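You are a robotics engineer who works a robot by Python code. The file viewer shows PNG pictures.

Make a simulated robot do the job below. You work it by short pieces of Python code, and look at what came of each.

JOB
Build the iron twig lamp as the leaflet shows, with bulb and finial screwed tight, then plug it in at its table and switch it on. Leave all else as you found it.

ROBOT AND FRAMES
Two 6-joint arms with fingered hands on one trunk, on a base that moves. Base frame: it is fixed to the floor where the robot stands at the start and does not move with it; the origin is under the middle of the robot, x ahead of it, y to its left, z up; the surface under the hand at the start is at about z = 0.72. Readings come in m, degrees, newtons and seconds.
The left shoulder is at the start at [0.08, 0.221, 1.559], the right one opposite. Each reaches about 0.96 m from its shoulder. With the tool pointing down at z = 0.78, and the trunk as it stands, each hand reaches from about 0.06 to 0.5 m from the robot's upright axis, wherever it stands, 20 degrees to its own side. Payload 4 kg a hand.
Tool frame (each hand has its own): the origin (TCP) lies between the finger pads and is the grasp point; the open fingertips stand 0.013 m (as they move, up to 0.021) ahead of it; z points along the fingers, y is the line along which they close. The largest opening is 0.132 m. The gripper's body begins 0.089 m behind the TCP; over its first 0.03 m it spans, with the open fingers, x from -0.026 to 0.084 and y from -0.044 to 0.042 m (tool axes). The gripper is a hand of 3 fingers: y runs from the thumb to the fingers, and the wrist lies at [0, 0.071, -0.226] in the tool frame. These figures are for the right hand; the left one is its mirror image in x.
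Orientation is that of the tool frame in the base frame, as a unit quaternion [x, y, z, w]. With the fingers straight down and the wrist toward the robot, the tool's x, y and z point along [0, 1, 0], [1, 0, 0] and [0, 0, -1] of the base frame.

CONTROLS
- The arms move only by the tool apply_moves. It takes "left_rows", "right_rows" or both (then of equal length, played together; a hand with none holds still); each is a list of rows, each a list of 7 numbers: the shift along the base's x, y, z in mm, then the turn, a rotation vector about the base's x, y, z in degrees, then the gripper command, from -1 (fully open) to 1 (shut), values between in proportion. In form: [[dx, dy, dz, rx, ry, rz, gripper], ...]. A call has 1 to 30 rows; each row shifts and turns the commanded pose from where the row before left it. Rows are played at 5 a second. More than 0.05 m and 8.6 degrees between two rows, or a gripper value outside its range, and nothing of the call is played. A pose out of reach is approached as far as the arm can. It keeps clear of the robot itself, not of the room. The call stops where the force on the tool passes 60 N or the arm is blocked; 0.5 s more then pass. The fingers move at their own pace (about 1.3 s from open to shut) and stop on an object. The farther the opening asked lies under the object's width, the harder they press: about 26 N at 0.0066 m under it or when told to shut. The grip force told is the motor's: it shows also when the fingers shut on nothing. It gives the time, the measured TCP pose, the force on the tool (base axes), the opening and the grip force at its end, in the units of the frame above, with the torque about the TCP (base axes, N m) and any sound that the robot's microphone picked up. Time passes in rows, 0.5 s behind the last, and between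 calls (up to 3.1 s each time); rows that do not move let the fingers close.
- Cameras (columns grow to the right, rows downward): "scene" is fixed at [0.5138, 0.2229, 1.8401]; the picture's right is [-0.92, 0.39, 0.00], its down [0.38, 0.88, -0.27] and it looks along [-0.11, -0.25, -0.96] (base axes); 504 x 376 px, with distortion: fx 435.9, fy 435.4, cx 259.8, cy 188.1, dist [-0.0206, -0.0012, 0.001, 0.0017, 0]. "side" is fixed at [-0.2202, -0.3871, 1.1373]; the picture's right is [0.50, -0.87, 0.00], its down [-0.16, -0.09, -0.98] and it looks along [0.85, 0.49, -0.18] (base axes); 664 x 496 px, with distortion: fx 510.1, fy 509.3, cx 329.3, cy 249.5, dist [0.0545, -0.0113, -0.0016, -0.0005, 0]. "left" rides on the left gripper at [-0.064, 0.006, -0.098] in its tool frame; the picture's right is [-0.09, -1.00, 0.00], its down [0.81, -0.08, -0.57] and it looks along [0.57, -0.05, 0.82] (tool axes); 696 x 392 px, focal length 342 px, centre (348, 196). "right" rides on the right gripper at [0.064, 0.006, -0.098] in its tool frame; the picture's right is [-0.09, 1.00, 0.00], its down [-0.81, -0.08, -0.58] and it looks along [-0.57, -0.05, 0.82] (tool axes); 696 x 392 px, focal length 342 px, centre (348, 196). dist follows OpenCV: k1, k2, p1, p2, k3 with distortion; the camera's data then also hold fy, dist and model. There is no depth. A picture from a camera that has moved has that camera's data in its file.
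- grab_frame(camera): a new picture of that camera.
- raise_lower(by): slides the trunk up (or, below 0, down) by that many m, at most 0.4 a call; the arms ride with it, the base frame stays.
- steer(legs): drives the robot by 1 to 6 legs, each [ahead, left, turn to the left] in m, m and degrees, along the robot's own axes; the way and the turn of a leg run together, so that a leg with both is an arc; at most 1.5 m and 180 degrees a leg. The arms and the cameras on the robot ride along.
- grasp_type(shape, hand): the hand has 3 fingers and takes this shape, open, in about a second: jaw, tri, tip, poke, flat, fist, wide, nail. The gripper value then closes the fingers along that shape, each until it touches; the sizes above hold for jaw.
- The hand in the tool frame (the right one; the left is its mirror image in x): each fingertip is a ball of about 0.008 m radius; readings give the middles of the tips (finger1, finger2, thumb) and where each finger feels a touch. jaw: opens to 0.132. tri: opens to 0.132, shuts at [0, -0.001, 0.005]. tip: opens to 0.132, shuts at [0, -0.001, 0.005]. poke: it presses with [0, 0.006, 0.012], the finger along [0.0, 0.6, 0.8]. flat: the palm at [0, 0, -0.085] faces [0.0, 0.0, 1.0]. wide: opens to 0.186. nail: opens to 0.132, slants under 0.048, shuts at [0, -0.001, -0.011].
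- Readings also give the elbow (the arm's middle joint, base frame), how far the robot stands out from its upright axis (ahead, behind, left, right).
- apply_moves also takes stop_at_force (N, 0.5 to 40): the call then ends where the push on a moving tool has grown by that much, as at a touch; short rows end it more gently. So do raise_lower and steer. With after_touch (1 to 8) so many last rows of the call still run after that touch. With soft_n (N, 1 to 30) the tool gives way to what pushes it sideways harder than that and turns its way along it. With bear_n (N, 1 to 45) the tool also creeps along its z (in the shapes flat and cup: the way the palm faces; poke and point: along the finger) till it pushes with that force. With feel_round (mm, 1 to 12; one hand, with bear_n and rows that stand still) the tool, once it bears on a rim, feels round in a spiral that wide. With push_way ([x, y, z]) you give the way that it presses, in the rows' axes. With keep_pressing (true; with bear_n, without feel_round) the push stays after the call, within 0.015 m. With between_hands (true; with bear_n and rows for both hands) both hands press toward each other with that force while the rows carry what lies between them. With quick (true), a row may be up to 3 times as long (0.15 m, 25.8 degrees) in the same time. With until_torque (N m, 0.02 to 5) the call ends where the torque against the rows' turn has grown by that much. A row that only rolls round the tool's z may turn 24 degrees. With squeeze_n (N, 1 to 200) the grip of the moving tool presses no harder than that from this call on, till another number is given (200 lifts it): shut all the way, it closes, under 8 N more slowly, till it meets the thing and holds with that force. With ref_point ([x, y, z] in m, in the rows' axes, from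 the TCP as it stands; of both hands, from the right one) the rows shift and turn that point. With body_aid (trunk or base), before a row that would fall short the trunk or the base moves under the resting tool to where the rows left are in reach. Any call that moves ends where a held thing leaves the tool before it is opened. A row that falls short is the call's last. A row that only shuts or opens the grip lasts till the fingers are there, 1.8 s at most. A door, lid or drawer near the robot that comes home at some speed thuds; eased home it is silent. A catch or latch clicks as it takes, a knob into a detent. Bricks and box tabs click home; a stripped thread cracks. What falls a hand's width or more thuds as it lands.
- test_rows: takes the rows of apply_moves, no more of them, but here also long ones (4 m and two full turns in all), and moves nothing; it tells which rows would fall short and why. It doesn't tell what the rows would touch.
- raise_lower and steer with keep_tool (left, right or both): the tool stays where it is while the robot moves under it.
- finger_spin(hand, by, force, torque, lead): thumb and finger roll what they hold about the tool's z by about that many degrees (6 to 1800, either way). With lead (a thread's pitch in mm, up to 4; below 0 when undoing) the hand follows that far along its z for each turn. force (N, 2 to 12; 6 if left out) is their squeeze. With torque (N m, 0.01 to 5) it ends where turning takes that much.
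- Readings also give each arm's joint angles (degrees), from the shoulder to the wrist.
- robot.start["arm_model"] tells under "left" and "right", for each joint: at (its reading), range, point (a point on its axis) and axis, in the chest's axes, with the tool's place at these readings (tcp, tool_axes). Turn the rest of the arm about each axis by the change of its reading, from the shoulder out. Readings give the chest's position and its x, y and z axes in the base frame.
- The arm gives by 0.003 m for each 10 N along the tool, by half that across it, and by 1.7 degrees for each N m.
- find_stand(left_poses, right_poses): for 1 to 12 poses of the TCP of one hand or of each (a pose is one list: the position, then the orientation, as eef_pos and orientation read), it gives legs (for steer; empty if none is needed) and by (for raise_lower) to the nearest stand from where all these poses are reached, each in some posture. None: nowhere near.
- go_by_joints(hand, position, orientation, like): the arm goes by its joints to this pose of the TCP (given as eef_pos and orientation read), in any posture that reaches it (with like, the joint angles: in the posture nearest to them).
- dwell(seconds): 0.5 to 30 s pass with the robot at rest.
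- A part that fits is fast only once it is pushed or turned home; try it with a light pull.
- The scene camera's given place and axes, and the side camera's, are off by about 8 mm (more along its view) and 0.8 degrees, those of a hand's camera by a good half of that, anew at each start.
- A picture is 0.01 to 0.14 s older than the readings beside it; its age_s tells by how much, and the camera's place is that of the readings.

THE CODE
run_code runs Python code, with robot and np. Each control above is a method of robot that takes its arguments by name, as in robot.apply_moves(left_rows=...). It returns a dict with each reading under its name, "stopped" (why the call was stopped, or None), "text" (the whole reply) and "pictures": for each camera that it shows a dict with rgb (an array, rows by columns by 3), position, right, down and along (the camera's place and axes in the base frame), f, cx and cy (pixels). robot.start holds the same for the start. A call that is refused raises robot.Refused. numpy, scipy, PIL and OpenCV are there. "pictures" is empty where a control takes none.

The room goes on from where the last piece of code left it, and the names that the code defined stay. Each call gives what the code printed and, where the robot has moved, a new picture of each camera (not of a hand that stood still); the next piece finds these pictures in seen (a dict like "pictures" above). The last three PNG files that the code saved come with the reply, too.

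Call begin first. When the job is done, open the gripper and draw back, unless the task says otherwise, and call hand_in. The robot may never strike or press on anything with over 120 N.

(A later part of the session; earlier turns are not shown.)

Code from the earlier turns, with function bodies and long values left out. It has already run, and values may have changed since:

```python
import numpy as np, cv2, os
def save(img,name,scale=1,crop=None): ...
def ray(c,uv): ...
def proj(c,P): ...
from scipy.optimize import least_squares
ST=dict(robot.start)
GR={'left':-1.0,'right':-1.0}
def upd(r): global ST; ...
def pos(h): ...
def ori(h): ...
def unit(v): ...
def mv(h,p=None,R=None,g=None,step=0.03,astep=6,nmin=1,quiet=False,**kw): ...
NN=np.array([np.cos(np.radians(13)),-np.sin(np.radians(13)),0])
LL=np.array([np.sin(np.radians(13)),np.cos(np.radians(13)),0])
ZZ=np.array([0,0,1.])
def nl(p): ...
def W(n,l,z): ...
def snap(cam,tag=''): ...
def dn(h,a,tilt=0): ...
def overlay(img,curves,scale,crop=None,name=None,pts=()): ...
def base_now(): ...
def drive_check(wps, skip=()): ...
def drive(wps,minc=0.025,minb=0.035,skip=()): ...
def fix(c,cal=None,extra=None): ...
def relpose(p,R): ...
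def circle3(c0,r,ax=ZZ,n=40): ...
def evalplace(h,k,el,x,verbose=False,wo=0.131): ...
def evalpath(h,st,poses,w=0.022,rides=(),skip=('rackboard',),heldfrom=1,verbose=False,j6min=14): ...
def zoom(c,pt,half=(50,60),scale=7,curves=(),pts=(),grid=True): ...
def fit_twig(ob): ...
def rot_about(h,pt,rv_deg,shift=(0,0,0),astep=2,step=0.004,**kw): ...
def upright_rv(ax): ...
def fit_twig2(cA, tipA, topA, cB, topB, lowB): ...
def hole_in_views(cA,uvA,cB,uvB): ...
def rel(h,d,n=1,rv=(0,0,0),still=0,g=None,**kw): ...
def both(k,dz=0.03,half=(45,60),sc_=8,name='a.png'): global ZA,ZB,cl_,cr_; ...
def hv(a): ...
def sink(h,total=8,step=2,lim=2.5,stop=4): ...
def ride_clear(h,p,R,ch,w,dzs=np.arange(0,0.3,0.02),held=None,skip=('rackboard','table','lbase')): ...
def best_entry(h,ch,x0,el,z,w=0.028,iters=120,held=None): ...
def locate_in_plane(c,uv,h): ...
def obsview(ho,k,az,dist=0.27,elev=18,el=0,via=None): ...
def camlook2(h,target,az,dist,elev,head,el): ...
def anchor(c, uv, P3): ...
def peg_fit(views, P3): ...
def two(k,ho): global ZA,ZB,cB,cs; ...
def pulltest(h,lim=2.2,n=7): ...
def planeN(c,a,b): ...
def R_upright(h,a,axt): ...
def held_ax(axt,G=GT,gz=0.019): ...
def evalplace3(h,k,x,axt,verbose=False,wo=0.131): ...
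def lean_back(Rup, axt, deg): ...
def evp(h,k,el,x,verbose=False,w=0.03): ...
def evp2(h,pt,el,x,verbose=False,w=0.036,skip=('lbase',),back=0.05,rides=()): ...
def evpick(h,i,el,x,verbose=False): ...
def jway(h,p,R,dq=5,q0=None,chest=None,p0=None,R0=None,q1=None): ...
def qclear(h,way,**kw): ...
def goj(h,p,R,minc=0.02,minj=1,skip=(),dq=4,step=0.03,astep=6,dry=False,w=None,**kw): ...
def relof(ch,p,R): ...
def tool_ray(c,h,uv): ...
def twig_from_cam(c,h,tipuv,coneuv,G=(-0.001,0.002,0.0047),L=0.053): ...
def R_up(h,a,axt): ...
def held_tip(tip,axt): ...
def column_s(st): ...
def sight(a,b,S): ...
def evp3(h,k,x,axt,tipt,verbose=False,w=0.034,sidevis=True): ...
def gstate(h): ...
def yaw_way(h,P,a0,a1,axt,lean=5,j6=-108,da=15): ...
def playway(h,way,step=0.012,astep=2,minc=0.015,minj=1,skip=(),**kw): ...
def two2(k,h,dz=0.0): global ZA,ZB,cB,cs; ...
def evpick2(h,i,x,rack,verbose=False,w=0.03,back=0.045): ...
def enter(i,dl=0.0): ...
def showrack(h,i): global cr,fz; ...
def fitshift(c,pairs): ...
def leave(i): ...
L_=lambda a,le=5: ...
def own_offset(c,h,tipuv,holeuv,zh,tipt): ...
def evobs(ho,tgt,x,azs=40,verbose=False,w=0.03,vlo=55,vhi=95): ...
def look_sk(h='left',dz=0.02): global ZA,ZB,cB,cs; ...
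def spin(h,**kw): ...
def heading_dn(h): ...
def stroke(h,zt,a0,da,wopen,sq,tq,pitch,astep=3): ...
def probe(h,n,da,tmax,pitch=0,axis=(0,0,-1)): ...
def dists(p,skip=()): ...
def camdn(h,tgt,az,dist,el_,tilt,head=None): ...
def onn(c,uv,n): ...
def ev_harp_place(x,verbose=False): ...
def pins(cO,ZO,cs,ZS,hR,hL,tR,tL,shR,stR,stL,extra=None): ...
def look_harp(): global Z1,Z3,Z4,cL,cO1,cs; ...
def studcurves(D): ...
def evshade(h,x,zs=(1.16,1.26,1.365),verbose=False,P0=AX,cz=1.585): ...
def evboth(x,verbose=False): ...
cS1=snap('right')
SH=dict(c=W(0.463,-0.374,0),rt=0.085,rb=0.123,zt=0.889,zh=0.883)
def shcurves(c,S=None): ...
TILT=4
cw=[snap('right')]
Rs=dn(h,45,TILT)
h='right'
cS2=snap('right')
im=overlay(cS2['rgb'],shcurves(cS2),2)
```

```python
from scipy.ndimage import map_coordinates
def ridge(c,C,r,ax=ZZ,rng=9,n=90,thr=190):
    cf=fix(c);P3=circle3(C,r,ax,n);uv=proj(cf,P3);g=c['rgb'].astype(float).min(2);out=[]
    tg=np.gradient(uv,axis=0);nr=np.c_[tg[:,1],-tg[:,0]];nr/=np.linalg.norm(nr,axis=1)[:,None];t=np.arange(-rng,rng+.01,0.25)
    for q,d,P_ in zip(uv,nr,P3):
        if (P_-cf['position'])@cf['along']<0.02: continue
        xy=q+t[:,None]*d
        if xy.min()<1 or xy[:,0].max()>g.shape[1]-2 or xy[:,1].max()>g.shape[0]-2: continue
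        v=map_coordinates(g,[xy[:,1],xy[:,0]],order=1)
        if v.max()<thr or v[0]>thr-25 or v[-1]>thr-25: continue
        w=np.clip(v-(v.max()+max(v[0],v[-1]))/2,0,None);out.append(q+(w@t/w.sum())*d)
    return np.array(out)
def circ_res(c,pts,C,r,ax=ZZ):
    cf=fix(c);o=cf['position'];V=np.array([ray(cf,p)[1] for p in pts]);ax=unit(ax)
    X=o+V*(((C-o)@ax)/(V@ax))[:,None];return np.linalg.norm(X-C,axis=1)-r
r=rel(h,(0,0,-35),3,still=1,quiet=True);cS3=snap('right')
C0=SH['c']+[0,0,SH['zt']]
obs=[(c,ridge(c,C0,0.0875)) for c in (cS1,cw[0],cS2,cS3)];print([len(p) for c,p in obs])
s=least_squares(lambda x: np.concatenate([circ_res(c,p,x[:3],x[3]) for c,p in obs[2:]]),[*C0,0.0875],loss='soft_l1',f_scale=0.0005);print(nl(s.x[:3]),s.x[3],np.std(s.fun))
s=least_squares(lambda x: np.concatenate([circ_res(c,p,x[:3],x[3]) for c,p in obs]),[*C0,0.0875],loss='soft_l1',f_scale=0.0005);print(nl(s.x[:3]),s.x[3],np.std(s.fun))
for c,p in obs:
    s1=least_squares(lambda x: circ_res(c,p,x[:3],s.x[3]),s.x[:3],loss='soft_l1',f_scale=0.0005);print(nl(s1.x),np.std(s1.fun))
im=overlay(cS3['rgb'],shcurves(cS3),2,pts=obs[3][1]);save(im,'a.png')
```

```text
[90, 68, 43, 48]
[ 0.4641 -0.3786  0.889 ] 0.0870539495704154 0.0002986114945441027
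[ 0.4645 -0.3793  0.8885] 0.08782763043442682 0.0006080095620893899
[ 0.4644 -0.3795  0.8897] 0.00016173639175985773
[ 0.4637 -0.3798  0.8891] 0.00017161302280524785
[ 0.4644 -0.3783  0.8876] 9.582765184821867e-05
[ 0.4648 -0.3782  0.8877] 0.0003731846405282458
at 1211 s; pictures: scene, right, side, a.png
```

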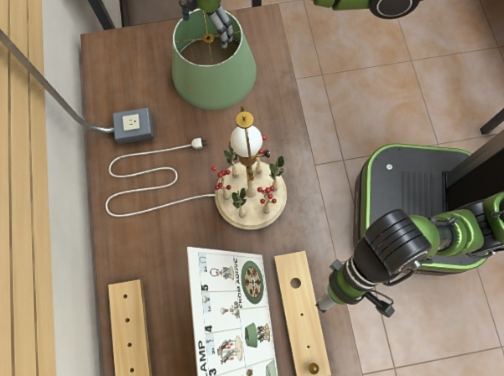

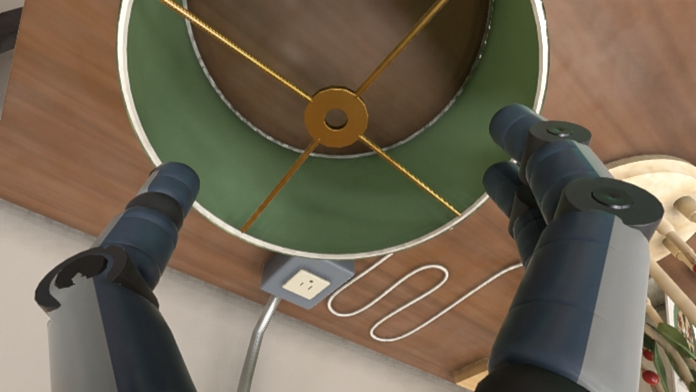

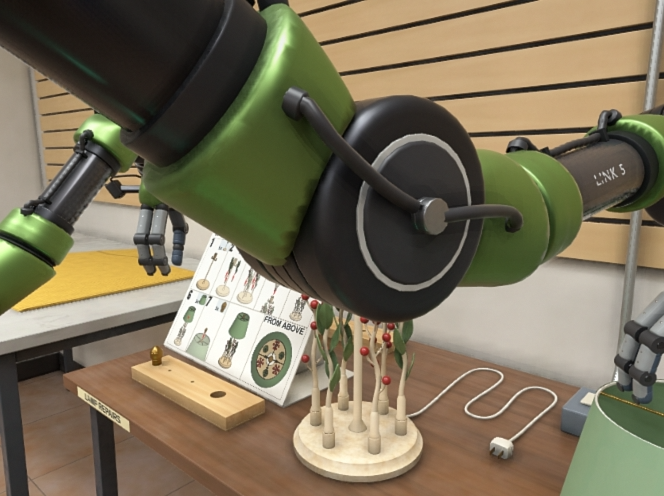

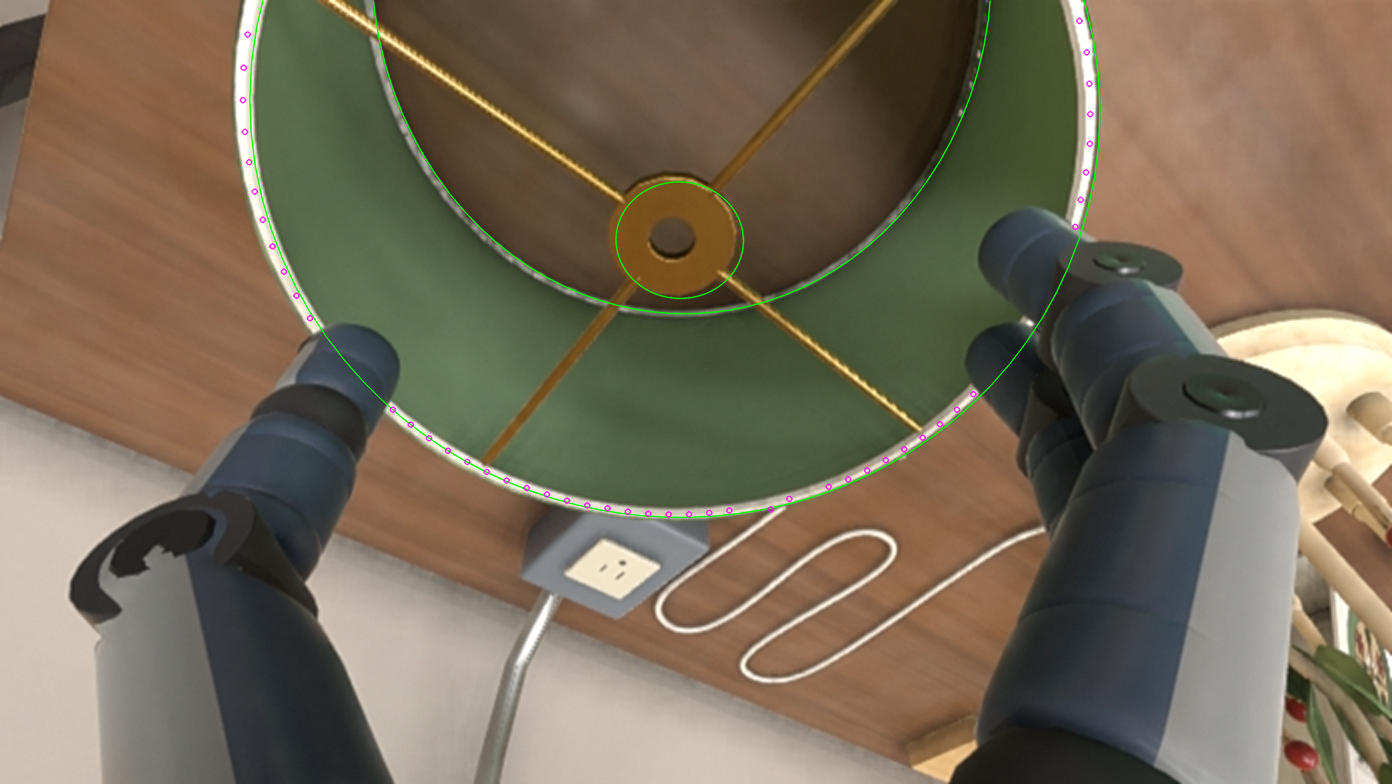

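```python
SH.update(c=W(0.4643,-0.3785,0),zt=0.8885,zh=0.883)
h='right'
r=mv(h,SH['c']+[0,0,0.905],Rs,step=0.008,quiet=True)
r=mv(h,SH['c']+[0,0,0.8485],Rs,step=0.006,stop_at_force=4)
print(nl(pos(h)))
if not r['stopped']:
    r=rel(h,(0,0,0),1,still=4,quiet=True);F0=np.array(r['right_mean force']);print(F0)
    for w in (0.135,0.143,0.148,0.152,0.156,0.160):
        r=rel(h,(0,0,0),1,g=1-w/0.093,still=3,quiet=True)
        print(w,r['right_width'],r['right_grasp_force'],r.get('right_mean force'),r['right_fingertips'],r.get('right_touch'))
        t=r.get('right_touch')
        if t and sum(x is not None for x in t)>=2: break
    print(r['text'])
```

```text
right pos [ 0.366  -0.4755  0.8491] F [-0.3, -0.3, -1.1] T [-0.02, 0.0, 0.01] w 0.113 gf 0.1 q [-2.5, 47.9, 0.0, 41.1, -21.2, -54.1, -139.1] stopped: None
[ 0.4636 -0.381   0.8491]
[0.13 0.14 0.06]
0.135 0.1334 0.0 [0.02, -0.04, 0.18] [[0.0121, 0.0753, 0.0051], [-0.0128, 0.0756, 0.0043], [0.0005, -0.0769, 0.0032]] None
0.143 0.1414 0.1 [0.04, 0.12, -0.15] [[0.0115, 0.0808, 0.0023], [-0.0119, 0.0787, 0.0019], [-0.0007, -0.0796, 0.0012]] None
0.148 0.1492 0.1 [-0.07, -0.02, 0.32] [[0.0117, 0.0825, 0.0016], [-0.0119, 0.0823, 0.0012], [0.0005, -0.0831, -0.0013]] None
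0.152 0.1496 0.1 [0.1, 0.02, -0.1] [[0.0121, 0.0826, -0.0002], [-0.012, 0.0844, -0.0003], [0.0001, -0.0858, -0.0027]] None
0.156 0.1566 0.1 [0.11, -0.28, -0.13] [[0.0113, 0.0863, -0.0023], [-0.0122, 0.0865, -0.0022], [0.0009, -0.0873, -0.0033]] [[0.0154, 0.0924, -0.0052], None, None]
0.16 0.161 0.0 [-0.02, -0.23, -0.55] [[0.0127, 0.0865, -0.0023], [-0.0126, 0.0867, -0.0035], [0.0009, -0.0873, -0.0033]] [[0.0128, 0.0895, -0.0263], [-0.0161, 0.094, -0.0057], [0.0037, -0.0946, -0.0057]]
clock: 1223.8
left_eef_pos: [0.3484, 0.2264, 0.9822]
left_orientation: [0.827, -0.562, 0.002, -0.001]
left_contact_force: [0.6, -0.1, -0.2]
left_mean force: [-0.08, -0.04, 0.05]
left_torque: [0.03, -0.01, 0.01]
left_width: 0.0501
left_grasp_force: 0.0
left_shape: tip
left_fingertips: [[-0.0119, 0.033, 0.0052], [0.0128, 0.033, 0.0049], [0.0005, -0.0347, 0.0041]]
left_joint angles: [20.7, 7.2, 0.0, 131.2, -18.6, -101.0, -160.5]
left_elbow: [0.0246, 0.2349, 0.9769]
right_eef_pos: [0.3662, -0.4755, 0.8487]
right_orientation: [-0.275, 0.961, 0.012, 0.035]
right_contact_force: [0.9, -0.3, -0.4]
right_mean force: [-0.02, -0.23, -0.55]
right_torque: [-0.06, -0.04, 0.01]
right_width: 0.161
right_grasp_force: 0.0
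right_shape: wide
right_fingertips: [[0.0127, 0.0865, -0.0023], [-0.0126, 0.0867, -0.0035], [0.0009, -0.0873, -0.0033]]
right_touch: [[0.0128, 0.0895, -0.0263], [-0.0161, 0.094, -0.0057], [0.0037, -0.0946, -0.0057]]
right_joint angles: [-2.5, 47.7, 0.0, 41.2, -21.3, -54.0, -139.0]
right_elbow: [0.0023, -0.2766, 1.12]
right joints allow a turn about the tool's z of: [20.0, -20.0]
trunk travel left (down, up): [-0.595, 0.245]
robot x, y, heading: [-0.2353, 0.091, -28.4]
stands out: [0.886, 0.29, 0.458, 0.3]
chest position: [-0.2304, 0.0873, 1.3448]
chest axes: [[0.8811, -0.4729, -0.0031], [0.4729, 0.8811, -0.0003], [0.0029, -0.0012, 1.0]]
at 1224 s; pictures: scene, right, side
```

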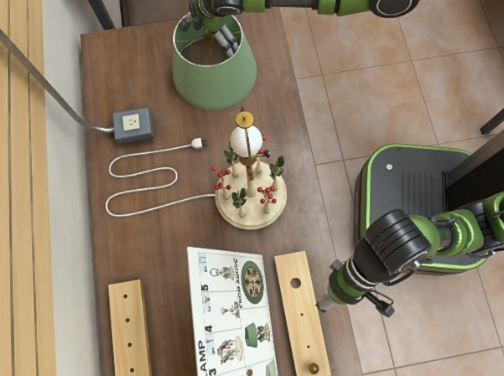

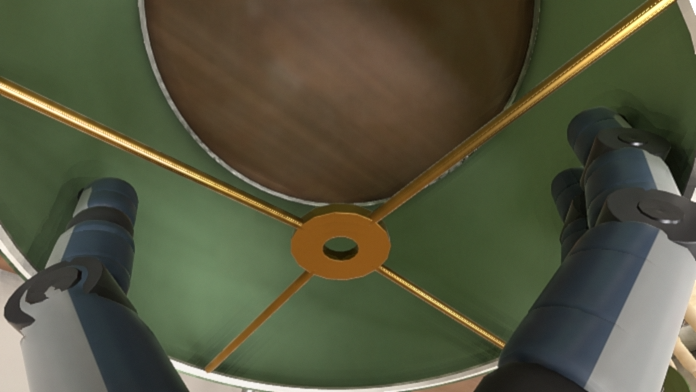

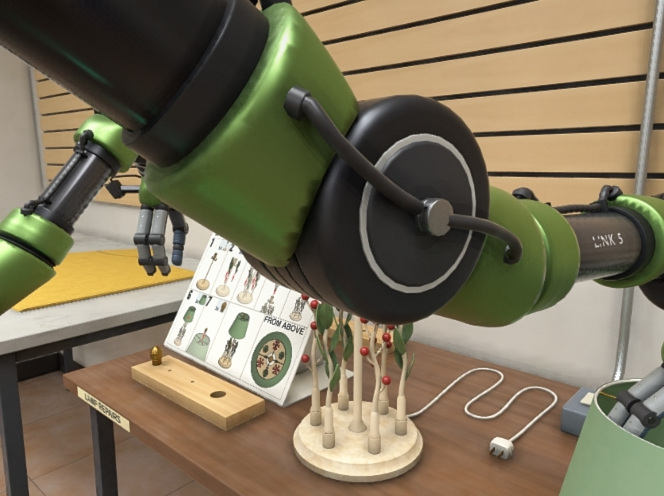

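```python
h='right'
r=rel(h,(0,0,0),1,g=1-0.1635/0.093,still=3,quiet=True);print(r['right_width'],r['right_grasp_force'],r.get('right_mean force'),r['right_fingertips'],r.get('right_touch'))
cG0=snap('right')
for i in range(4):
    r=rel(h,(0,0,5),2,still=3,quiet=True);print(nl(pos(h)),r['right_width'],r['right_grasp_force'],r.get('right_mean force'),r['right_torque'],r['right_fingertips'],r.get('right_touch'),r['stopped'])
cG1=snap('right')
save(np.vstack([cG0['rgb'],cG1['rgb']]),'a.png',1.5)
```

```text
0.1616 0.1 [-0.18, -0.08, -1.15] [[0.0124, 0.0862, -0.0026], [-0.0123, 0.0862, -0.003], [0.0002, -0.0871, -0.004]] [[0.016, 0.0944, -0.0064], [-0.0157, 0.0939, -0.006], [0.0055, -0.0951, -0.0065]]
[ 0.4628 -0.38    0.8535] 0.1555 0.1 [-0.19, 0.12, -1.37] [-0.03, 0.02, 0.02] [[0.0113, 0.0903, -0.0027], [-0.0124, 0.091, -0.0048], [0.0006, -0.0829, 0.0001]] [[0.0159, 0.0991, 0.0004], [-0.0161, 0.0979, -0.0092], [0.0054, -0.0921, 0.0029]] None
[ 0.4638 -0.3799  0.8585] 0.1595 0.7 [-0.02, -0.02, -0.9] [-0.02, -0.01, 0.02] [[0.0123, 0.0855, -0.002], [-0.012, 0.0856, -0.0023], [0.0002, -0.0844, -0.0016]] [[0.0114, 0.0892, -0.0263], [-0.0126, 0.0891, -0.0261], [0.0023, -0.0922, -0.0057]] None
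[ 0.4647 -0.3811  0.8639] 0.1591 0.8 [-0.18, -0.31, -1.34] [-0.03, 0.02, -0.01] [[0.0123, 0.0855, -0.002], [-0.012, 0.0856, -0.0023], [0.0002, -0.0844, -0.0016]] [[0.0119, 0.0887, -0.0257], [-0.0164, 0.0926, -0.0045], [0.0013, -0.0927, -0.0051]] None
[ 0.463  -0.3794  0.8681] 0.1591 0.8 [-0.49, 0.33, -1.26] [-0.01, -0.01, 0.04] [[0.0123, 0.0855, -0.002], [-0.012, 0.0856, -0.0023], [0.0002, -0.0844, -0.0016]] [[0.0121, 0.0894, -0.0264], [-0.0164, 0.094, -0.005], [0.0014, -0.092, -0.005]] None
at 1230 s; pictures: scene, right, side, a.png
```

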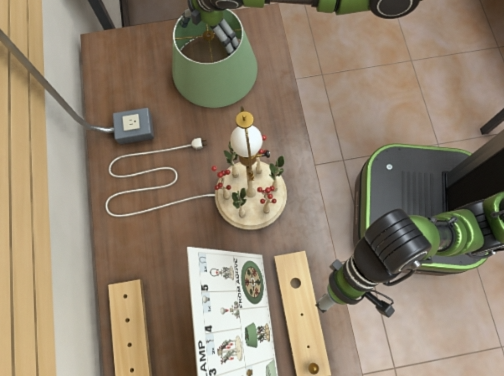

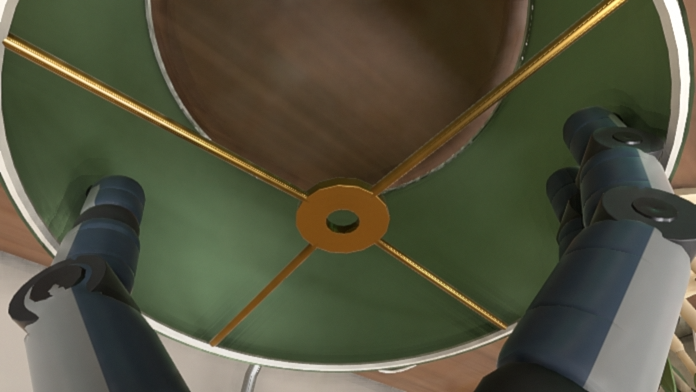

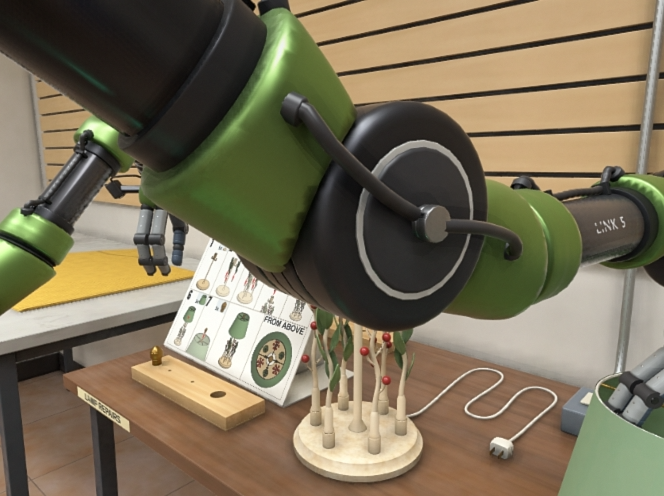

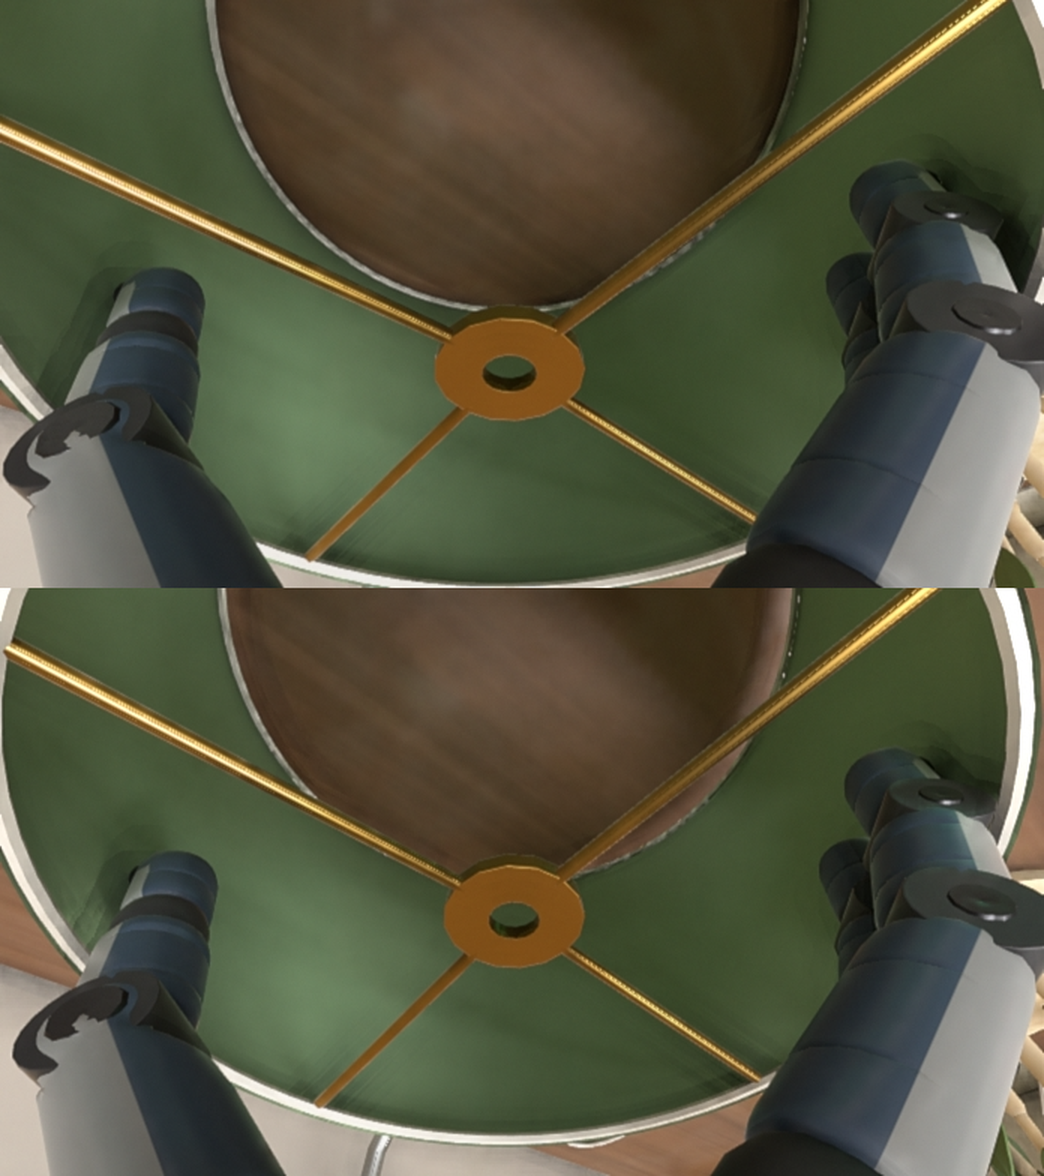

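```python
h='right'
def hubpx(c,guess):
    a=c['rgb'].astype(float);m=((a[...,0]>1.25*a[...,1])&(a[...,1]>1.9*a[...,2])&(a[...,0]>95)).astype(np.uint8)
    m=cv2.morphologyEx(m,cv2.MORPH_OPEN,np.ones((13,13),np.uint8))
    n,lab,st,ce=cv2.connectedComponentsWithStats(m)
    if n<2: return None
    k=1+np.argmin(np.linalg.norm(ce[1:]-guess,axis=1));return st[k,:4],np.round(ce[k],1)
def rep(r): print(np.round(nl(pos(h)),4),r['right_width'],r['right_grasp_force'],r.get('right_mean force'),r['right_fingertips'],[t is not None for t in (r.get('right_touch') or [])],r['stopped'],hubpx(snap('right'),(340,220)))
print(hubpx(cG0,(340,240)),hubpx(cG1,(340,220)))
r=rel(h,(0,0,0),1,g=1-0.168/0.093,still=4,quiet=True);rep(r)
for d in ((12,0,0),(-12,0,0),(0,12,0),(0,-12,0),(0,0,12),(0,0,-12)):
    r=rel(h,d,2,still=3,quiet=True);rep(r)
r=upd(robot.dwell(seconds=5));rep(r)
```

```text
(array([291, 213,  97,  66], dtype=int32), array([339. , 245.2])) (array([297, 186,  91,  66], dtype=int32), array([341.8, 218.3]))
[ 0.4631 -0.3793  0.8681] 0.1507 0.1 [0.01, -0.06, -1.46] [[0.012, 0.091, -0.003], [-0.0122, 0.0914, -0.0027], [-0.0002, -0.0783, -0.001]] [True, True, True] None (array([313, 187,  92,  66], dtype=int32), array([358.5, 219.2]))
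[ 0.4745 -0.3766  0.8684] 0.1318 0.1 [0.02, -0.16, -1.2] [[0.0119, 0.0856, 0.0015], [-0.012, 0.0854, 0.0008], [-0.0001, -0.0853, 0.0001]] [True, True, True] None (array([296, 187,  91,  65], dtype=int32), array([341.1, 218.5]))
[ 0.463  -0.3802  0.8679] 0.1221 0.0 [-0.16, -0.12, -1.19] [[0.012, 0.0886, 0.0], [-0.0118, 0.0898, -0.0013], [-0.0005, -0.0821, -0.0042]] [True, True, True] None (array([302, 194,  94,  66], dtype=int32), array([348.6, 226.1]))
[ 0.4603 -0.3692  0.8696] 0.1203 0.1 [-0.23, 0.18, -1.19] [[0.0116, 0.0894, -0.0031], [-0.0114, 0.0903, -0.0026], [0.0, -0.0816, -0.0047]] [True, True, True] None (array([305, 195,  94,  66], dtype=int32), array([351.7, 227.3]))
[ 0.4632 -0.3794  0.868 ] 0.1355 0.1 [0.02, -0.06, -1.59] [[0.0119, 0.0874, -0.0002], [-0.0125, 0.0871, 0.0], [-0.0001, -0.0839, 0.0004]] [True, True, True] None (array([297, 193,  93,  65], dtype=int32), array([342.8, 224.8]))
[ 0.4621 -0.3806  0.8799] 0.132 0.0 [0.13, -0.05, -1.34] [[0.0132, 0.0884, -0.0008], [-0.0122, 0.0879, 0.0002], [-0.0003, -0.0837, 0.0005]] [True, True, True] None (array([298, 195,  93,  65], dtype=int32), array([344. , 226.7]))
[ 0.462  -0.3808  0.869 ] 0.1216 0.0 [0.12, 0.05, -1.39] [[0.0116, 0.0893, -0.0018], [-0.0121, 0.089, -0.0005], [-0.0002, -0.0821, -0.0048]] [True, True, True] None (array([302, 199,  95,  66], dtype=int32), array([349. , 230.9]))
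[ 0.4621 -0.3808  0.8692] 0.1323 0.1 [-0.01, 0.09, -1.35] [[0.0124, 0.0872, -0.0005], [-0.0119, 0.0881, -0.0014], [0.0, -0.0842, 0.0007]] [True, True, True] None (array([298, 200,  94,  65], dtype=int32), array([344.4, 231.8]))
at 1249 s; pictures: scene, right, side
```

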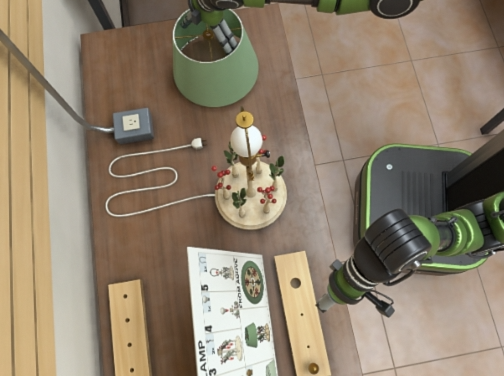

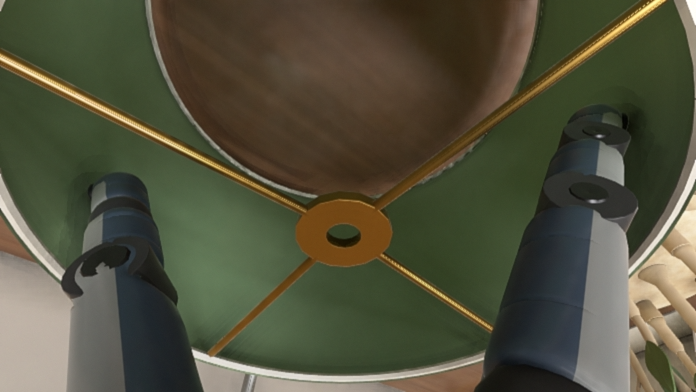

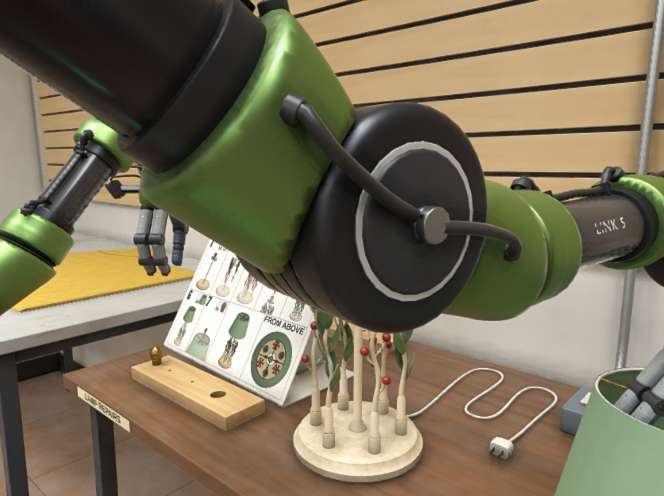

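```python
h='right'
for i in range(9):
    r=rel(h,(0,0,-3),1,still=2,quiet=True);rep(r)
    if r['right_mean force'][2]>-0.3: break
r=rel(h,(0,0,0),1,g=1-0.135/0.093,still=6,quiet=True);rep(r)
```

```text
[ 0.4628 -0.3787  0.8657] 0.1323 0.1 [0.27, 0.08, -1.18] [[0.0124, 0.0872, -0.0005], [-0.0117, 0.0884, 0.0001], [-0.0008, -0.0847, 0.0002]] [True, True, True] None (array([296, 203,  96,  65], dtype=int32), array([343.5, 234.7]))
[ 0.463  -0.3795  0.8624] 0.1382 0.0 [0.14, 0.06, -1.27] [[0.0124, 0.0872, -0.0005], [-0.0127, 0.0876, -0.0016], [0.0001, -0.0848, -0.0014]] [True, True, True] None (array([298, 204,  95,  65], dtype=int32), array([345. , 235.7]))
[ 0.4636 -0.3801  0.8588] 0.1415 0.1 [0.0, 0.29, -1.53] [[0.0118, 0.0886, -0.0004], [-0.0127, 0.0876, -0.0016], [0.0002, -0.0834, -0.0012]] [True, True, True] None (array([299, 206,  96,  64], dtype=int32), array([346.9, 236.9]))
[ 0.4623 -0.3796  0.8562] 0.1226 0.0 [0.15, -0.22, -1.46] [[0.0125, 0.0902, -0.0024], [-0.012, 0.0895, -0.0023], [-0.0002, -0.083, -0.0039]] [True, True, True] None (array([302, 208,  97,  65], dtype=int32), array([350. , 239.9]))
[ 0.463  -0.3791  0.8533] 0.122 0.0 [0.29, -0.11, -1.23] [[0.0125, 0.0902, -0.0024], [-0.0113, 0.0901, -0.0015], [-0.0002, -0.083, -0.0039]] [True, True, True] None (array([303, 209,  97,  66], dtype=int32), array([350.8, 241.1]))
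[ 0.4633 -0.3799  0.8507] 0.1348 0.1 [-0.27, -0.61, -0.67] [[0.0119, 0.0916, -0.0027], [-0.0116, 0.0912, -0.003], [-0.0007, -0.0814, -0.0039]] [True, True, True] None (array([305, 210,  98,  66], dtype=int32), array([353.6, 241.7]))
[ 0.4637 -0.3817  0.848 ] 0.141 0.1 [-0.03, -0.27, -0.11] [[0.012, 0.0902, -0.0024], [-0.0129, 0.0886, -0.0017], [-0.0006, -0.0855, -0.0015]] [True, True, True] None (array([296, 217, 100,  67], dtype=int32), array([345.1, 250.1]))
[ 0.4628 -0.381   0.8485] 0.1342 0.1 [-0.1, 0.07, 0.02] [[0.0122, 0.0749, 0.0047], [-0.0115, 0.0756, 0.0041], [-0.0008, -0.077, 0.0035]] [] None (array([309, 211,  99,  67], dtype=int32), array([358.2, 243.5]))
at 1264 s; pictures: scene, right, side
```

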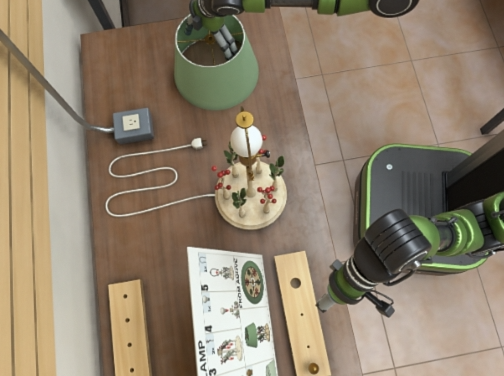

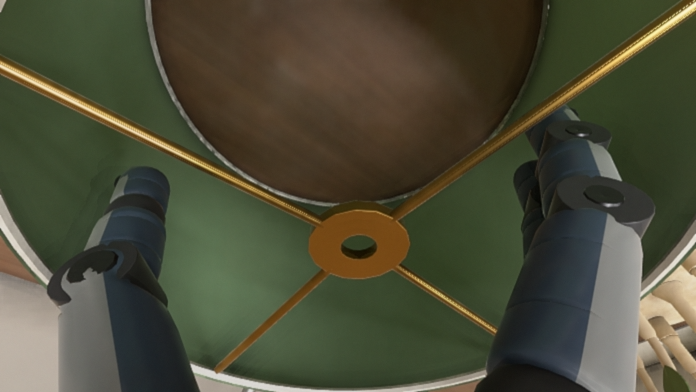

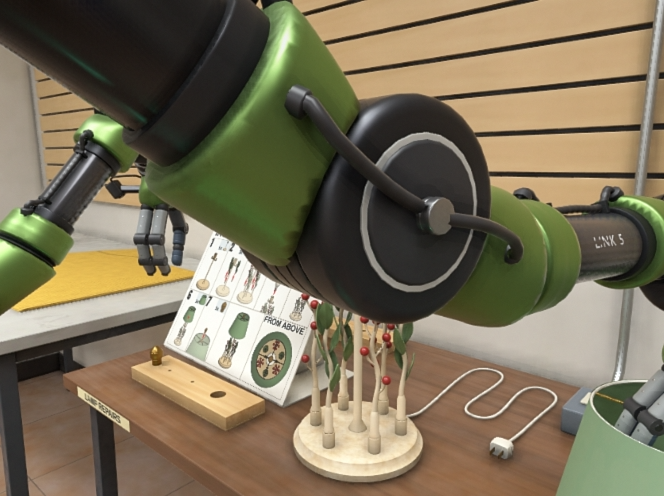

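```python
h='right'
r=mv(h,W(0.4598,-0.3775,0.8485),Rs,step=0.002,quiet=True)
r=rel(h,(0,0,0),1,g=1-0.157/0.093,still=4,quiet=True);rep(r)
for i in range(6):
    r=rel(h,(0,0,4),2,still=2,quiet=True);rep(r)
for d in ((12,0,0),(-12,0,0),(0,12,0),(0,-12,0),(0,0,12),(0,0,-12)):
    r=rel(h,d,2,still=3,quiet=True);rep(r)
r=upd(robot.dwell(seconds=5));rep(r)
```

```text
[ 0.4596 -0.3774  0.8475] 0.1562 0.2 [-0.29, 0.26, -0.06] [[0.0122, 0.0857, -0.0024], [-0.0123, 0.0858, -0.0028], [-0.0003, -0.0876, -0.0039]] [True, True, True] None (array([287, 212,  99,  67], dtype=int32), array([335.9, 244.5]))
[ 0.4602 -0.3769  0.851 ] 0.1551 0.1 [-0.07, 0.15, -1.24] [[0.0122, 0.0857, -0.0024], [-0.0123, 0.0858, -0.0028], [0.0, -0.0876, -0.0031]] [True, True, True] None (array([289, 206,  97,  66], dtype=int32), array([337.6, 238. ]))
[ 0.4599 -0.3775  0.855 ] 0.1572 0.1 [-0.13, -0.05, -1.35] [[0.0122, 0.0857, -0.0024], [-0.0123, 0.0858, -0.0028], [0.0, -0.0876, -0.0031]] [True, True, True] None (array([289, 205,  97,  67], dtype=int32), array([336.7, 237.7]))
[ 0.46   -0.3767  0.8581] 0.1563 0.1 [-0.56, 0.34, 0.05] [[0.0127, 0.0852, -0.0011], [-0.0119, 0.0841, -0.0015], [-0.0002, -0.0851, -0.0014]] [True, True, True] None (array([294, 185,  90,  65], dtype=int32), array([338.6, 216.8]))
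[ 0.4611 -0.3767  0.8637] 0.1555 0.0 [-0.06, -0.03, -1.16] [[0.0127, 0.0852, -0.0011], [-0.0114, 0.0839, -0.0008], [-0.0002, -0.0851, -0.0014]] [True, True, True] None (array([293, 186,  91,  64], dtype=int32), array([338.1, 217.3]))
[ 0.4589 -0.3764  0.8671] 0.1548 0.1 [0.03, 0.04, -1.27] [[0.0124, 0.0837, -0.0015], [-0.0114, 0.0839, -0.0008], [0.0004, -0.0863, -0.0024]] [True, True, True] None (array([292, 185,  91,  66], dtype=int32), array([337.1, 217.1]))
[ 0.4591 -0.3768  0.8719] 0.1532 0.0 [-0.15, 0.11, -1.42] [[0.0123, 0.085, -0.0011], [-0.0114, 0.0839, -0.0008], [-0.0005, -0.085, -0.0031]] [True, True, True] None (array([293, 186,  90,  65], dtype=int32), array([337.7, 217.4]))
[ 0.4702 -0.3745  0.8709] 0.1395 0.2 [0.12, 0.09, -1.6] [[0.0127, 0.0879, -0.0037], [-0.0124, 0.0877, -0.0036], [-0.0003, -0.0812, -0.0021]] [True, True, True] None (array([303, 186,  91,  66], dtype=int32), array([348.1, 218.1]))
[ 0.4596 -0.375   0.8706] 0.1586 0.0 [-0.08, -0.09, -1.26] [[0.0119, 0.0879, -0.0024], [-0.0118, 0.0879, -0.0021], [-0.0003, -0.0812, -0.0021]] [True, True, True] None (array([302, 187,  91,  65], dtype=int32), array([346.9, 218.5]))
[ 0.4576 -0.3643  0.8705] 0.1628 0.1 [0.12, -0.25, -0.45] [[0.0119, 0.0879, -0.0024], [-0.0124, 0.0857, -0.0028], [-0.0001, -0.0824, -0.002]] [True, True, True] None (array([300, 187,  92,  66], dtype=int32), array([345.4, 219.3]))
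[ 0.4603 -0.3769  0.8714] 0.1618 0.1 [-0.09, 0.03, -0.92] [[0.0119, 0.0879, -0.0024], [-0.0118, 0.088, -0.0024], [-0.0003, -0.0821, -0.0026]] [True, True, True] None (array([301, 187,  92,  66], dtype=int32), array([346.5, 219.3]))
[ 0.4592 -0.3772  0.8841] 0.1613 0.1 [-0.05, 0.26, -0.67] [[0.0119, 0.0879, -0.0024], [-0.0118, 0.088, -0.0024], [-0.0003, -0.0821, -0.0026]] [True, True, True] None (array([301, 188,  92,  66], dtype=int32), array([346.8, 219.8]))
[ 0.459  -0.3766  0.8723] 0.1593 0.1 [-0.05, -0.16, -1.08] [[0.0119, 0.0879, -0.0024], [-0.0118, 0.088, -0.0024], [-0.0006, -0.0833, -0.0026]] [True, True, True] None (array([300, 189,  92,  65], dtype=int32), array([345.5, 220.4]))
[ 0.459  -0.3766  0.8722] 0.1373 0.0 [-0.11, 0.05, -1.1] [[0.012, 0.0828, -0.0013], [-0.0118, 0.0826, 0.0026], [0.0006, -0.0872, -0.001]] [True, True, True] None (array([290, 189,  91,  65], dtype=int32), array([335.1, 220.6]))
at 1290 s; pictures: scene, right, side
```

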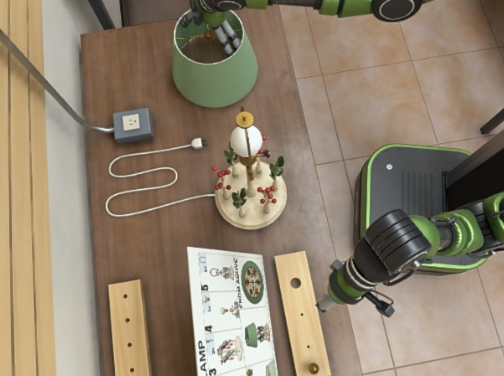

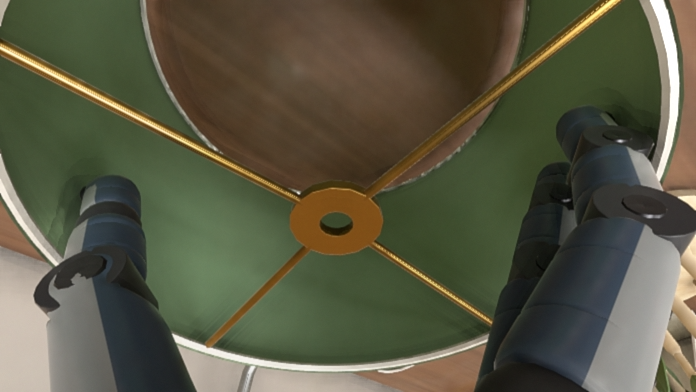

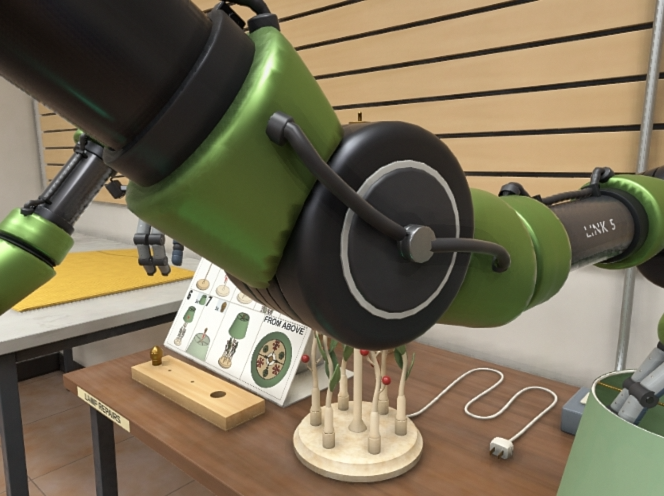

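```python
h='right'
r=rel(h,(0,0,0),1,g=-1,still=4,quiet=True);rep(r)
for i in range(8):
    r=rel(h,(0,0,0),1,still=2,quiet=True);rep(r)
print(r['right_touch'])
```

```text
[ 0.459  -0.3766  0.8723] 0.1384 0.1 [0.01, 0.07, -1.4] [[0.0121, 0.0887, -0.002], [-0.0122, 0.088, -0.0005], [0.0001, -0.0837, 0.0002]] [True, True, True] None (array([301, 188,  92,  66], dtype=int32), array([346.5, 220. ]))
[ 0.459  -0.3766  0.8723] 0.1384 0.1 [-0.02, 0.15, -1.66] [[0.0121, 0.0887, -0.002], [-0.0122, 0.088, -0.0005], [0.0001, -0.0837, 0.0002]] [True, True, True] None (array([301, 188,  92,  66], dtype=int32), array([346.5, 220. ]))
[ 0.459  -0.3766  0.8723] 0.1384 0.1 [-0.08, -0.04, -1.29] [[0.0121, 0.0887, -0.002], [-0.0122, 0.088, -0.0005], [0.0001, -0.0837, 0.0002]] [True, True, True] None (array([301, 188,  91,  66], dtype=int32), array([346.6, 220.1]))
[ 0.459  -0.3766  0.8723] 0.1384 0.1 [-0.06, -0.01, -1.46] [[0.0121, 0.0887, -0.002], [-0.0122, 0.088, -0.0005], [0.0001, -0.0837, 0.0002]] [True, True, True] None (array([301, 188,  92,  66], dtype=int32), array([346.6, 220.1]))
[ 0.459  -0.3766  0.8723] 0.1384 0.1 [0.18, 0.02, -1.22] [[0.0121, 0.0887, -0.002], [-0.0122, 0.088, -0.0005], [0.0001, -0.0837, 0.0002]] [True, True, True] None (array([301, 188,  91,  66], dtype=int32), array([346.5, 220.1]))
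[ 0.459  -0.3766  0.8723] 0.1384 0.0 [0.06, -0.16, -1.44] [[0.0121, 0.0887, -0.002], [-0.0122, 0.088, -0.0005], [0.0001, -0.0837, 0.0002]] [True, True, True] None (array([301, 188,  92,  66], dtype=int32), array([346.6, 220. ]))
[ 0.459  -0.3766  0.8723] 0.1384 0.0 [-0.1, 0.1, -1.44] [[0.0121, 0.0887, -0.002], [-0.0122, 0.088, -0.0005], [0.0001, -0.0837, 0.0002]] [True, True, True] None (array([301, 188,  92,  66], dtype=int32), array([346.5, 220. ]))
[ 0.459  -0.3766  0.8723] 0.1384 0.0 [-0.24, -0.13, -1.66] [[0.0121, 0.0887, -0.002], [-0.0122, 0.088, -0.0005], [0.0001, -0.0837, 0.0002]] [True, True, True] None (array([301, 188,  92,  66], dtype=int32), array([346.4, 220. ]))
[ 0.459  -0.3766  0.8723] 0.1384 0.1 [0.17, 0.24, -1.69] [[0.0121, 0.0887, -0.002], [-0.0122, 0.088, -0.0005], [0.0001, -0.0837, 0.0002]] [True, True, True] None (array([301, 188,  92,  66], dtype=int32), array([346.5, 220. ]))
[[0.0155, 0.0949, -0.0053], [-0.0163, 0.0972, 0.0019], [-0.002, -0.0909, 0.0023]]
at 1308 s; pictures: scene, right, side
```

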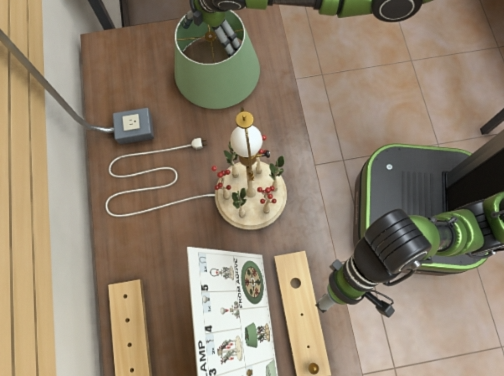

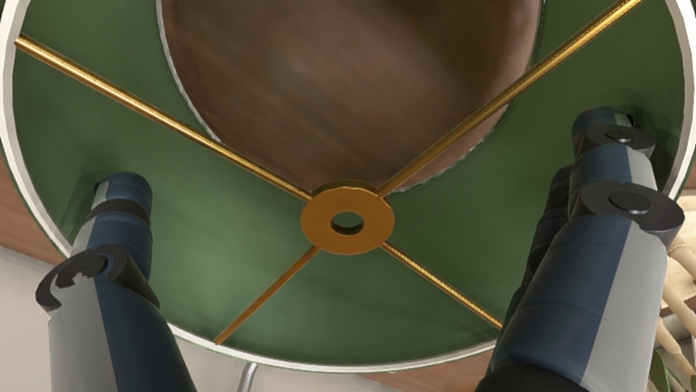

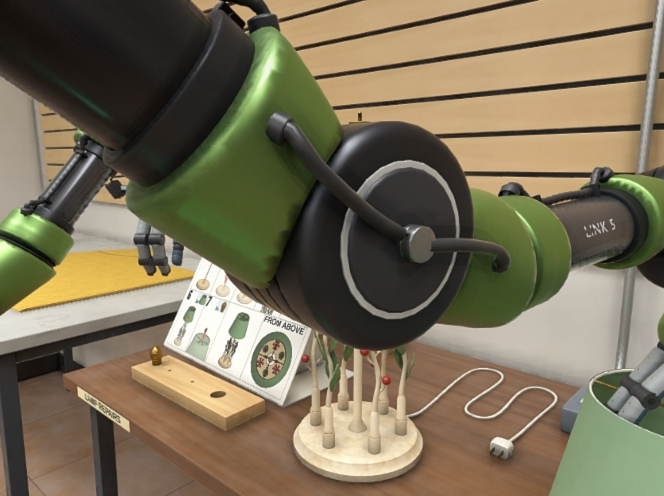

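```python
h='right'
for d in ((15,0,0),(-15,0,0),(0,15,0),(0,-15,0),(0,0,20),(0,0,-20)):
    r=rel(h,d,1,still=3,quiet=True);rep(r)
r=upd(robot.raise_lower(by=0.015));rep(r)
r=upd(robot.dwell(seconds=8));rep(r)
c=snap('right');cG2=c
def fit_shade(c,C0,rb=0.1215,H=0.166,show=None):
    pt=ridge(c,C0,0.0875,rng=22,n=140,thr=170)
    def axof(x): return unit(ZZ+x[3]*NN+x[4]*LL)
    s=least_squares(lambda x: circ_res(c,pt,x[:3],0.0875,axof(x)),[*C0,0,0],loss='soft_l1',f_scale=0.0004)
    print(len(pt),'top',np.round(nl(s.x[:3]),4),'tilt n,l deg',np.round(np.degrees(s.x[3:]),1),'rms',np.std(s.fun))
    if show:
        ax=axof(s.x);cf=fix(c)
        cu=[proj(cf,circle3(s.x[:3]-d*ax,r_,ax,90)) for d,r_ in ((0,0.0875),(H,rb),(0.006,0.0145))]
        save(overlay(c['rgb'],cu,2,pts=pt),show)
    return s.x[:3],axof(s.x)
Ct,axs=fit_shade(c,pos(h)+[0,0,0.033]+0.002*ori(h)[:,1],show='a.png')
print(nl(pos(h)))
```

```text
[ 0.4749 -0.3725  0.8708] 0.1384 0.1 [0.14, 0.33, -1.62] [[0.0121, 0.0887, -0.002], [-0.0122, 0.088, -0.0005], [0.0001, -0.0837, 0.0002]] [True, True, True] None (array([301, 188,  92,  66], dtype=int32), array([346.5, 220.1]))
[ 0.4592 -0.3772  0.8709] 0.1384 0.1 [-0.35, -0.04, -1.27] [[0.0121, 0.0887, -0.002], [-0.0122, 0.088, -0.0005], [0.0001, -0.0837, 0.0002]] [True, True, True] None (array([301, 188,  92,  66], dtype=int32), array([346.5, 220.1]))
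[ 0.457  -0.3615  0.8703] 0.1384 0.1 [0.07, -0.13, -1.24] [[0.0121, 0.0887, -0.002], [-0.0122, 0.088, -0.0005], [0.0001, -0.0837, 0.0002]] [True, True, True] None (array([301, 189,  92,  65], dtype=int32), array([346.5, 220.4]))
[ 0.4601 -0.3769  0.8722] 0.1384 0.1 [-0.2, 0.04, -1.48] [[0.0121, 0.0887, -0.002], [-0.0122, 0.088, -0.0005], [0.0001, -0.0837, 0.0002]] [True, True, True] None (array([301, 189,  92,  65], dtype=int32), array([346.4, 220.3]))
[ 0.4598 -0.3763  0.8922] 0.1384 0.0 [-0.42, 0.01, -1.3] [[0.0121, 0.0887, -0.002], [-0.0122, 0.088, -0.0005], [0.0001, -0.0837, 0.0002]] [True, True, True] None (array([301, 188,  92,  66], dtype=int32), array([346.6, 220.3]))
[ 0.459  -0.3767  0.8715] 0.1384 0.1 [0.3, -0.1, -1.45] [[0.0121, 0.0887, -0.002], [-0.0122, 0.088, -0.0005], [0.0001, -0.0837, 0.0002]] [True, True, True] None (array([301, 188,  92,  66], dtype=int32), array([346.5, 220.3]))
[ 0.4608 -0.3777  0.8857] 0.1384 0.0 None [[0.0121, 0.0887, -0.002], [-0.0122, 0.088, -0.0005], [0.0001, -0.0837, 0.0002]] [True, True, True] None (array([301, 188,  92,  66], dtype=int32), array([346.5, 220.3]))
[ 0.4592 -0.3766  0.8866] 0.1384 0.1 [-0.06, 0.01, -1.25] [[0.0121, 0.0887, -0.002], [-0.0122, 0.088, -0.0005], [0.0001, -0.0837, 0.0002]] [True, True, True] None (array([301, 189,  92,  65], dtype=int32), array([346.5, 220.5]))
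13 top [ 0.3299 -0.4096  0.9362] tilt n,l deg [-33.2  45.7] rms 5.077030245961954e-16
[ 0.4592 -0.3766  0.8866]
at 1329 s; pictures: scene, right, left, side, a.png
```

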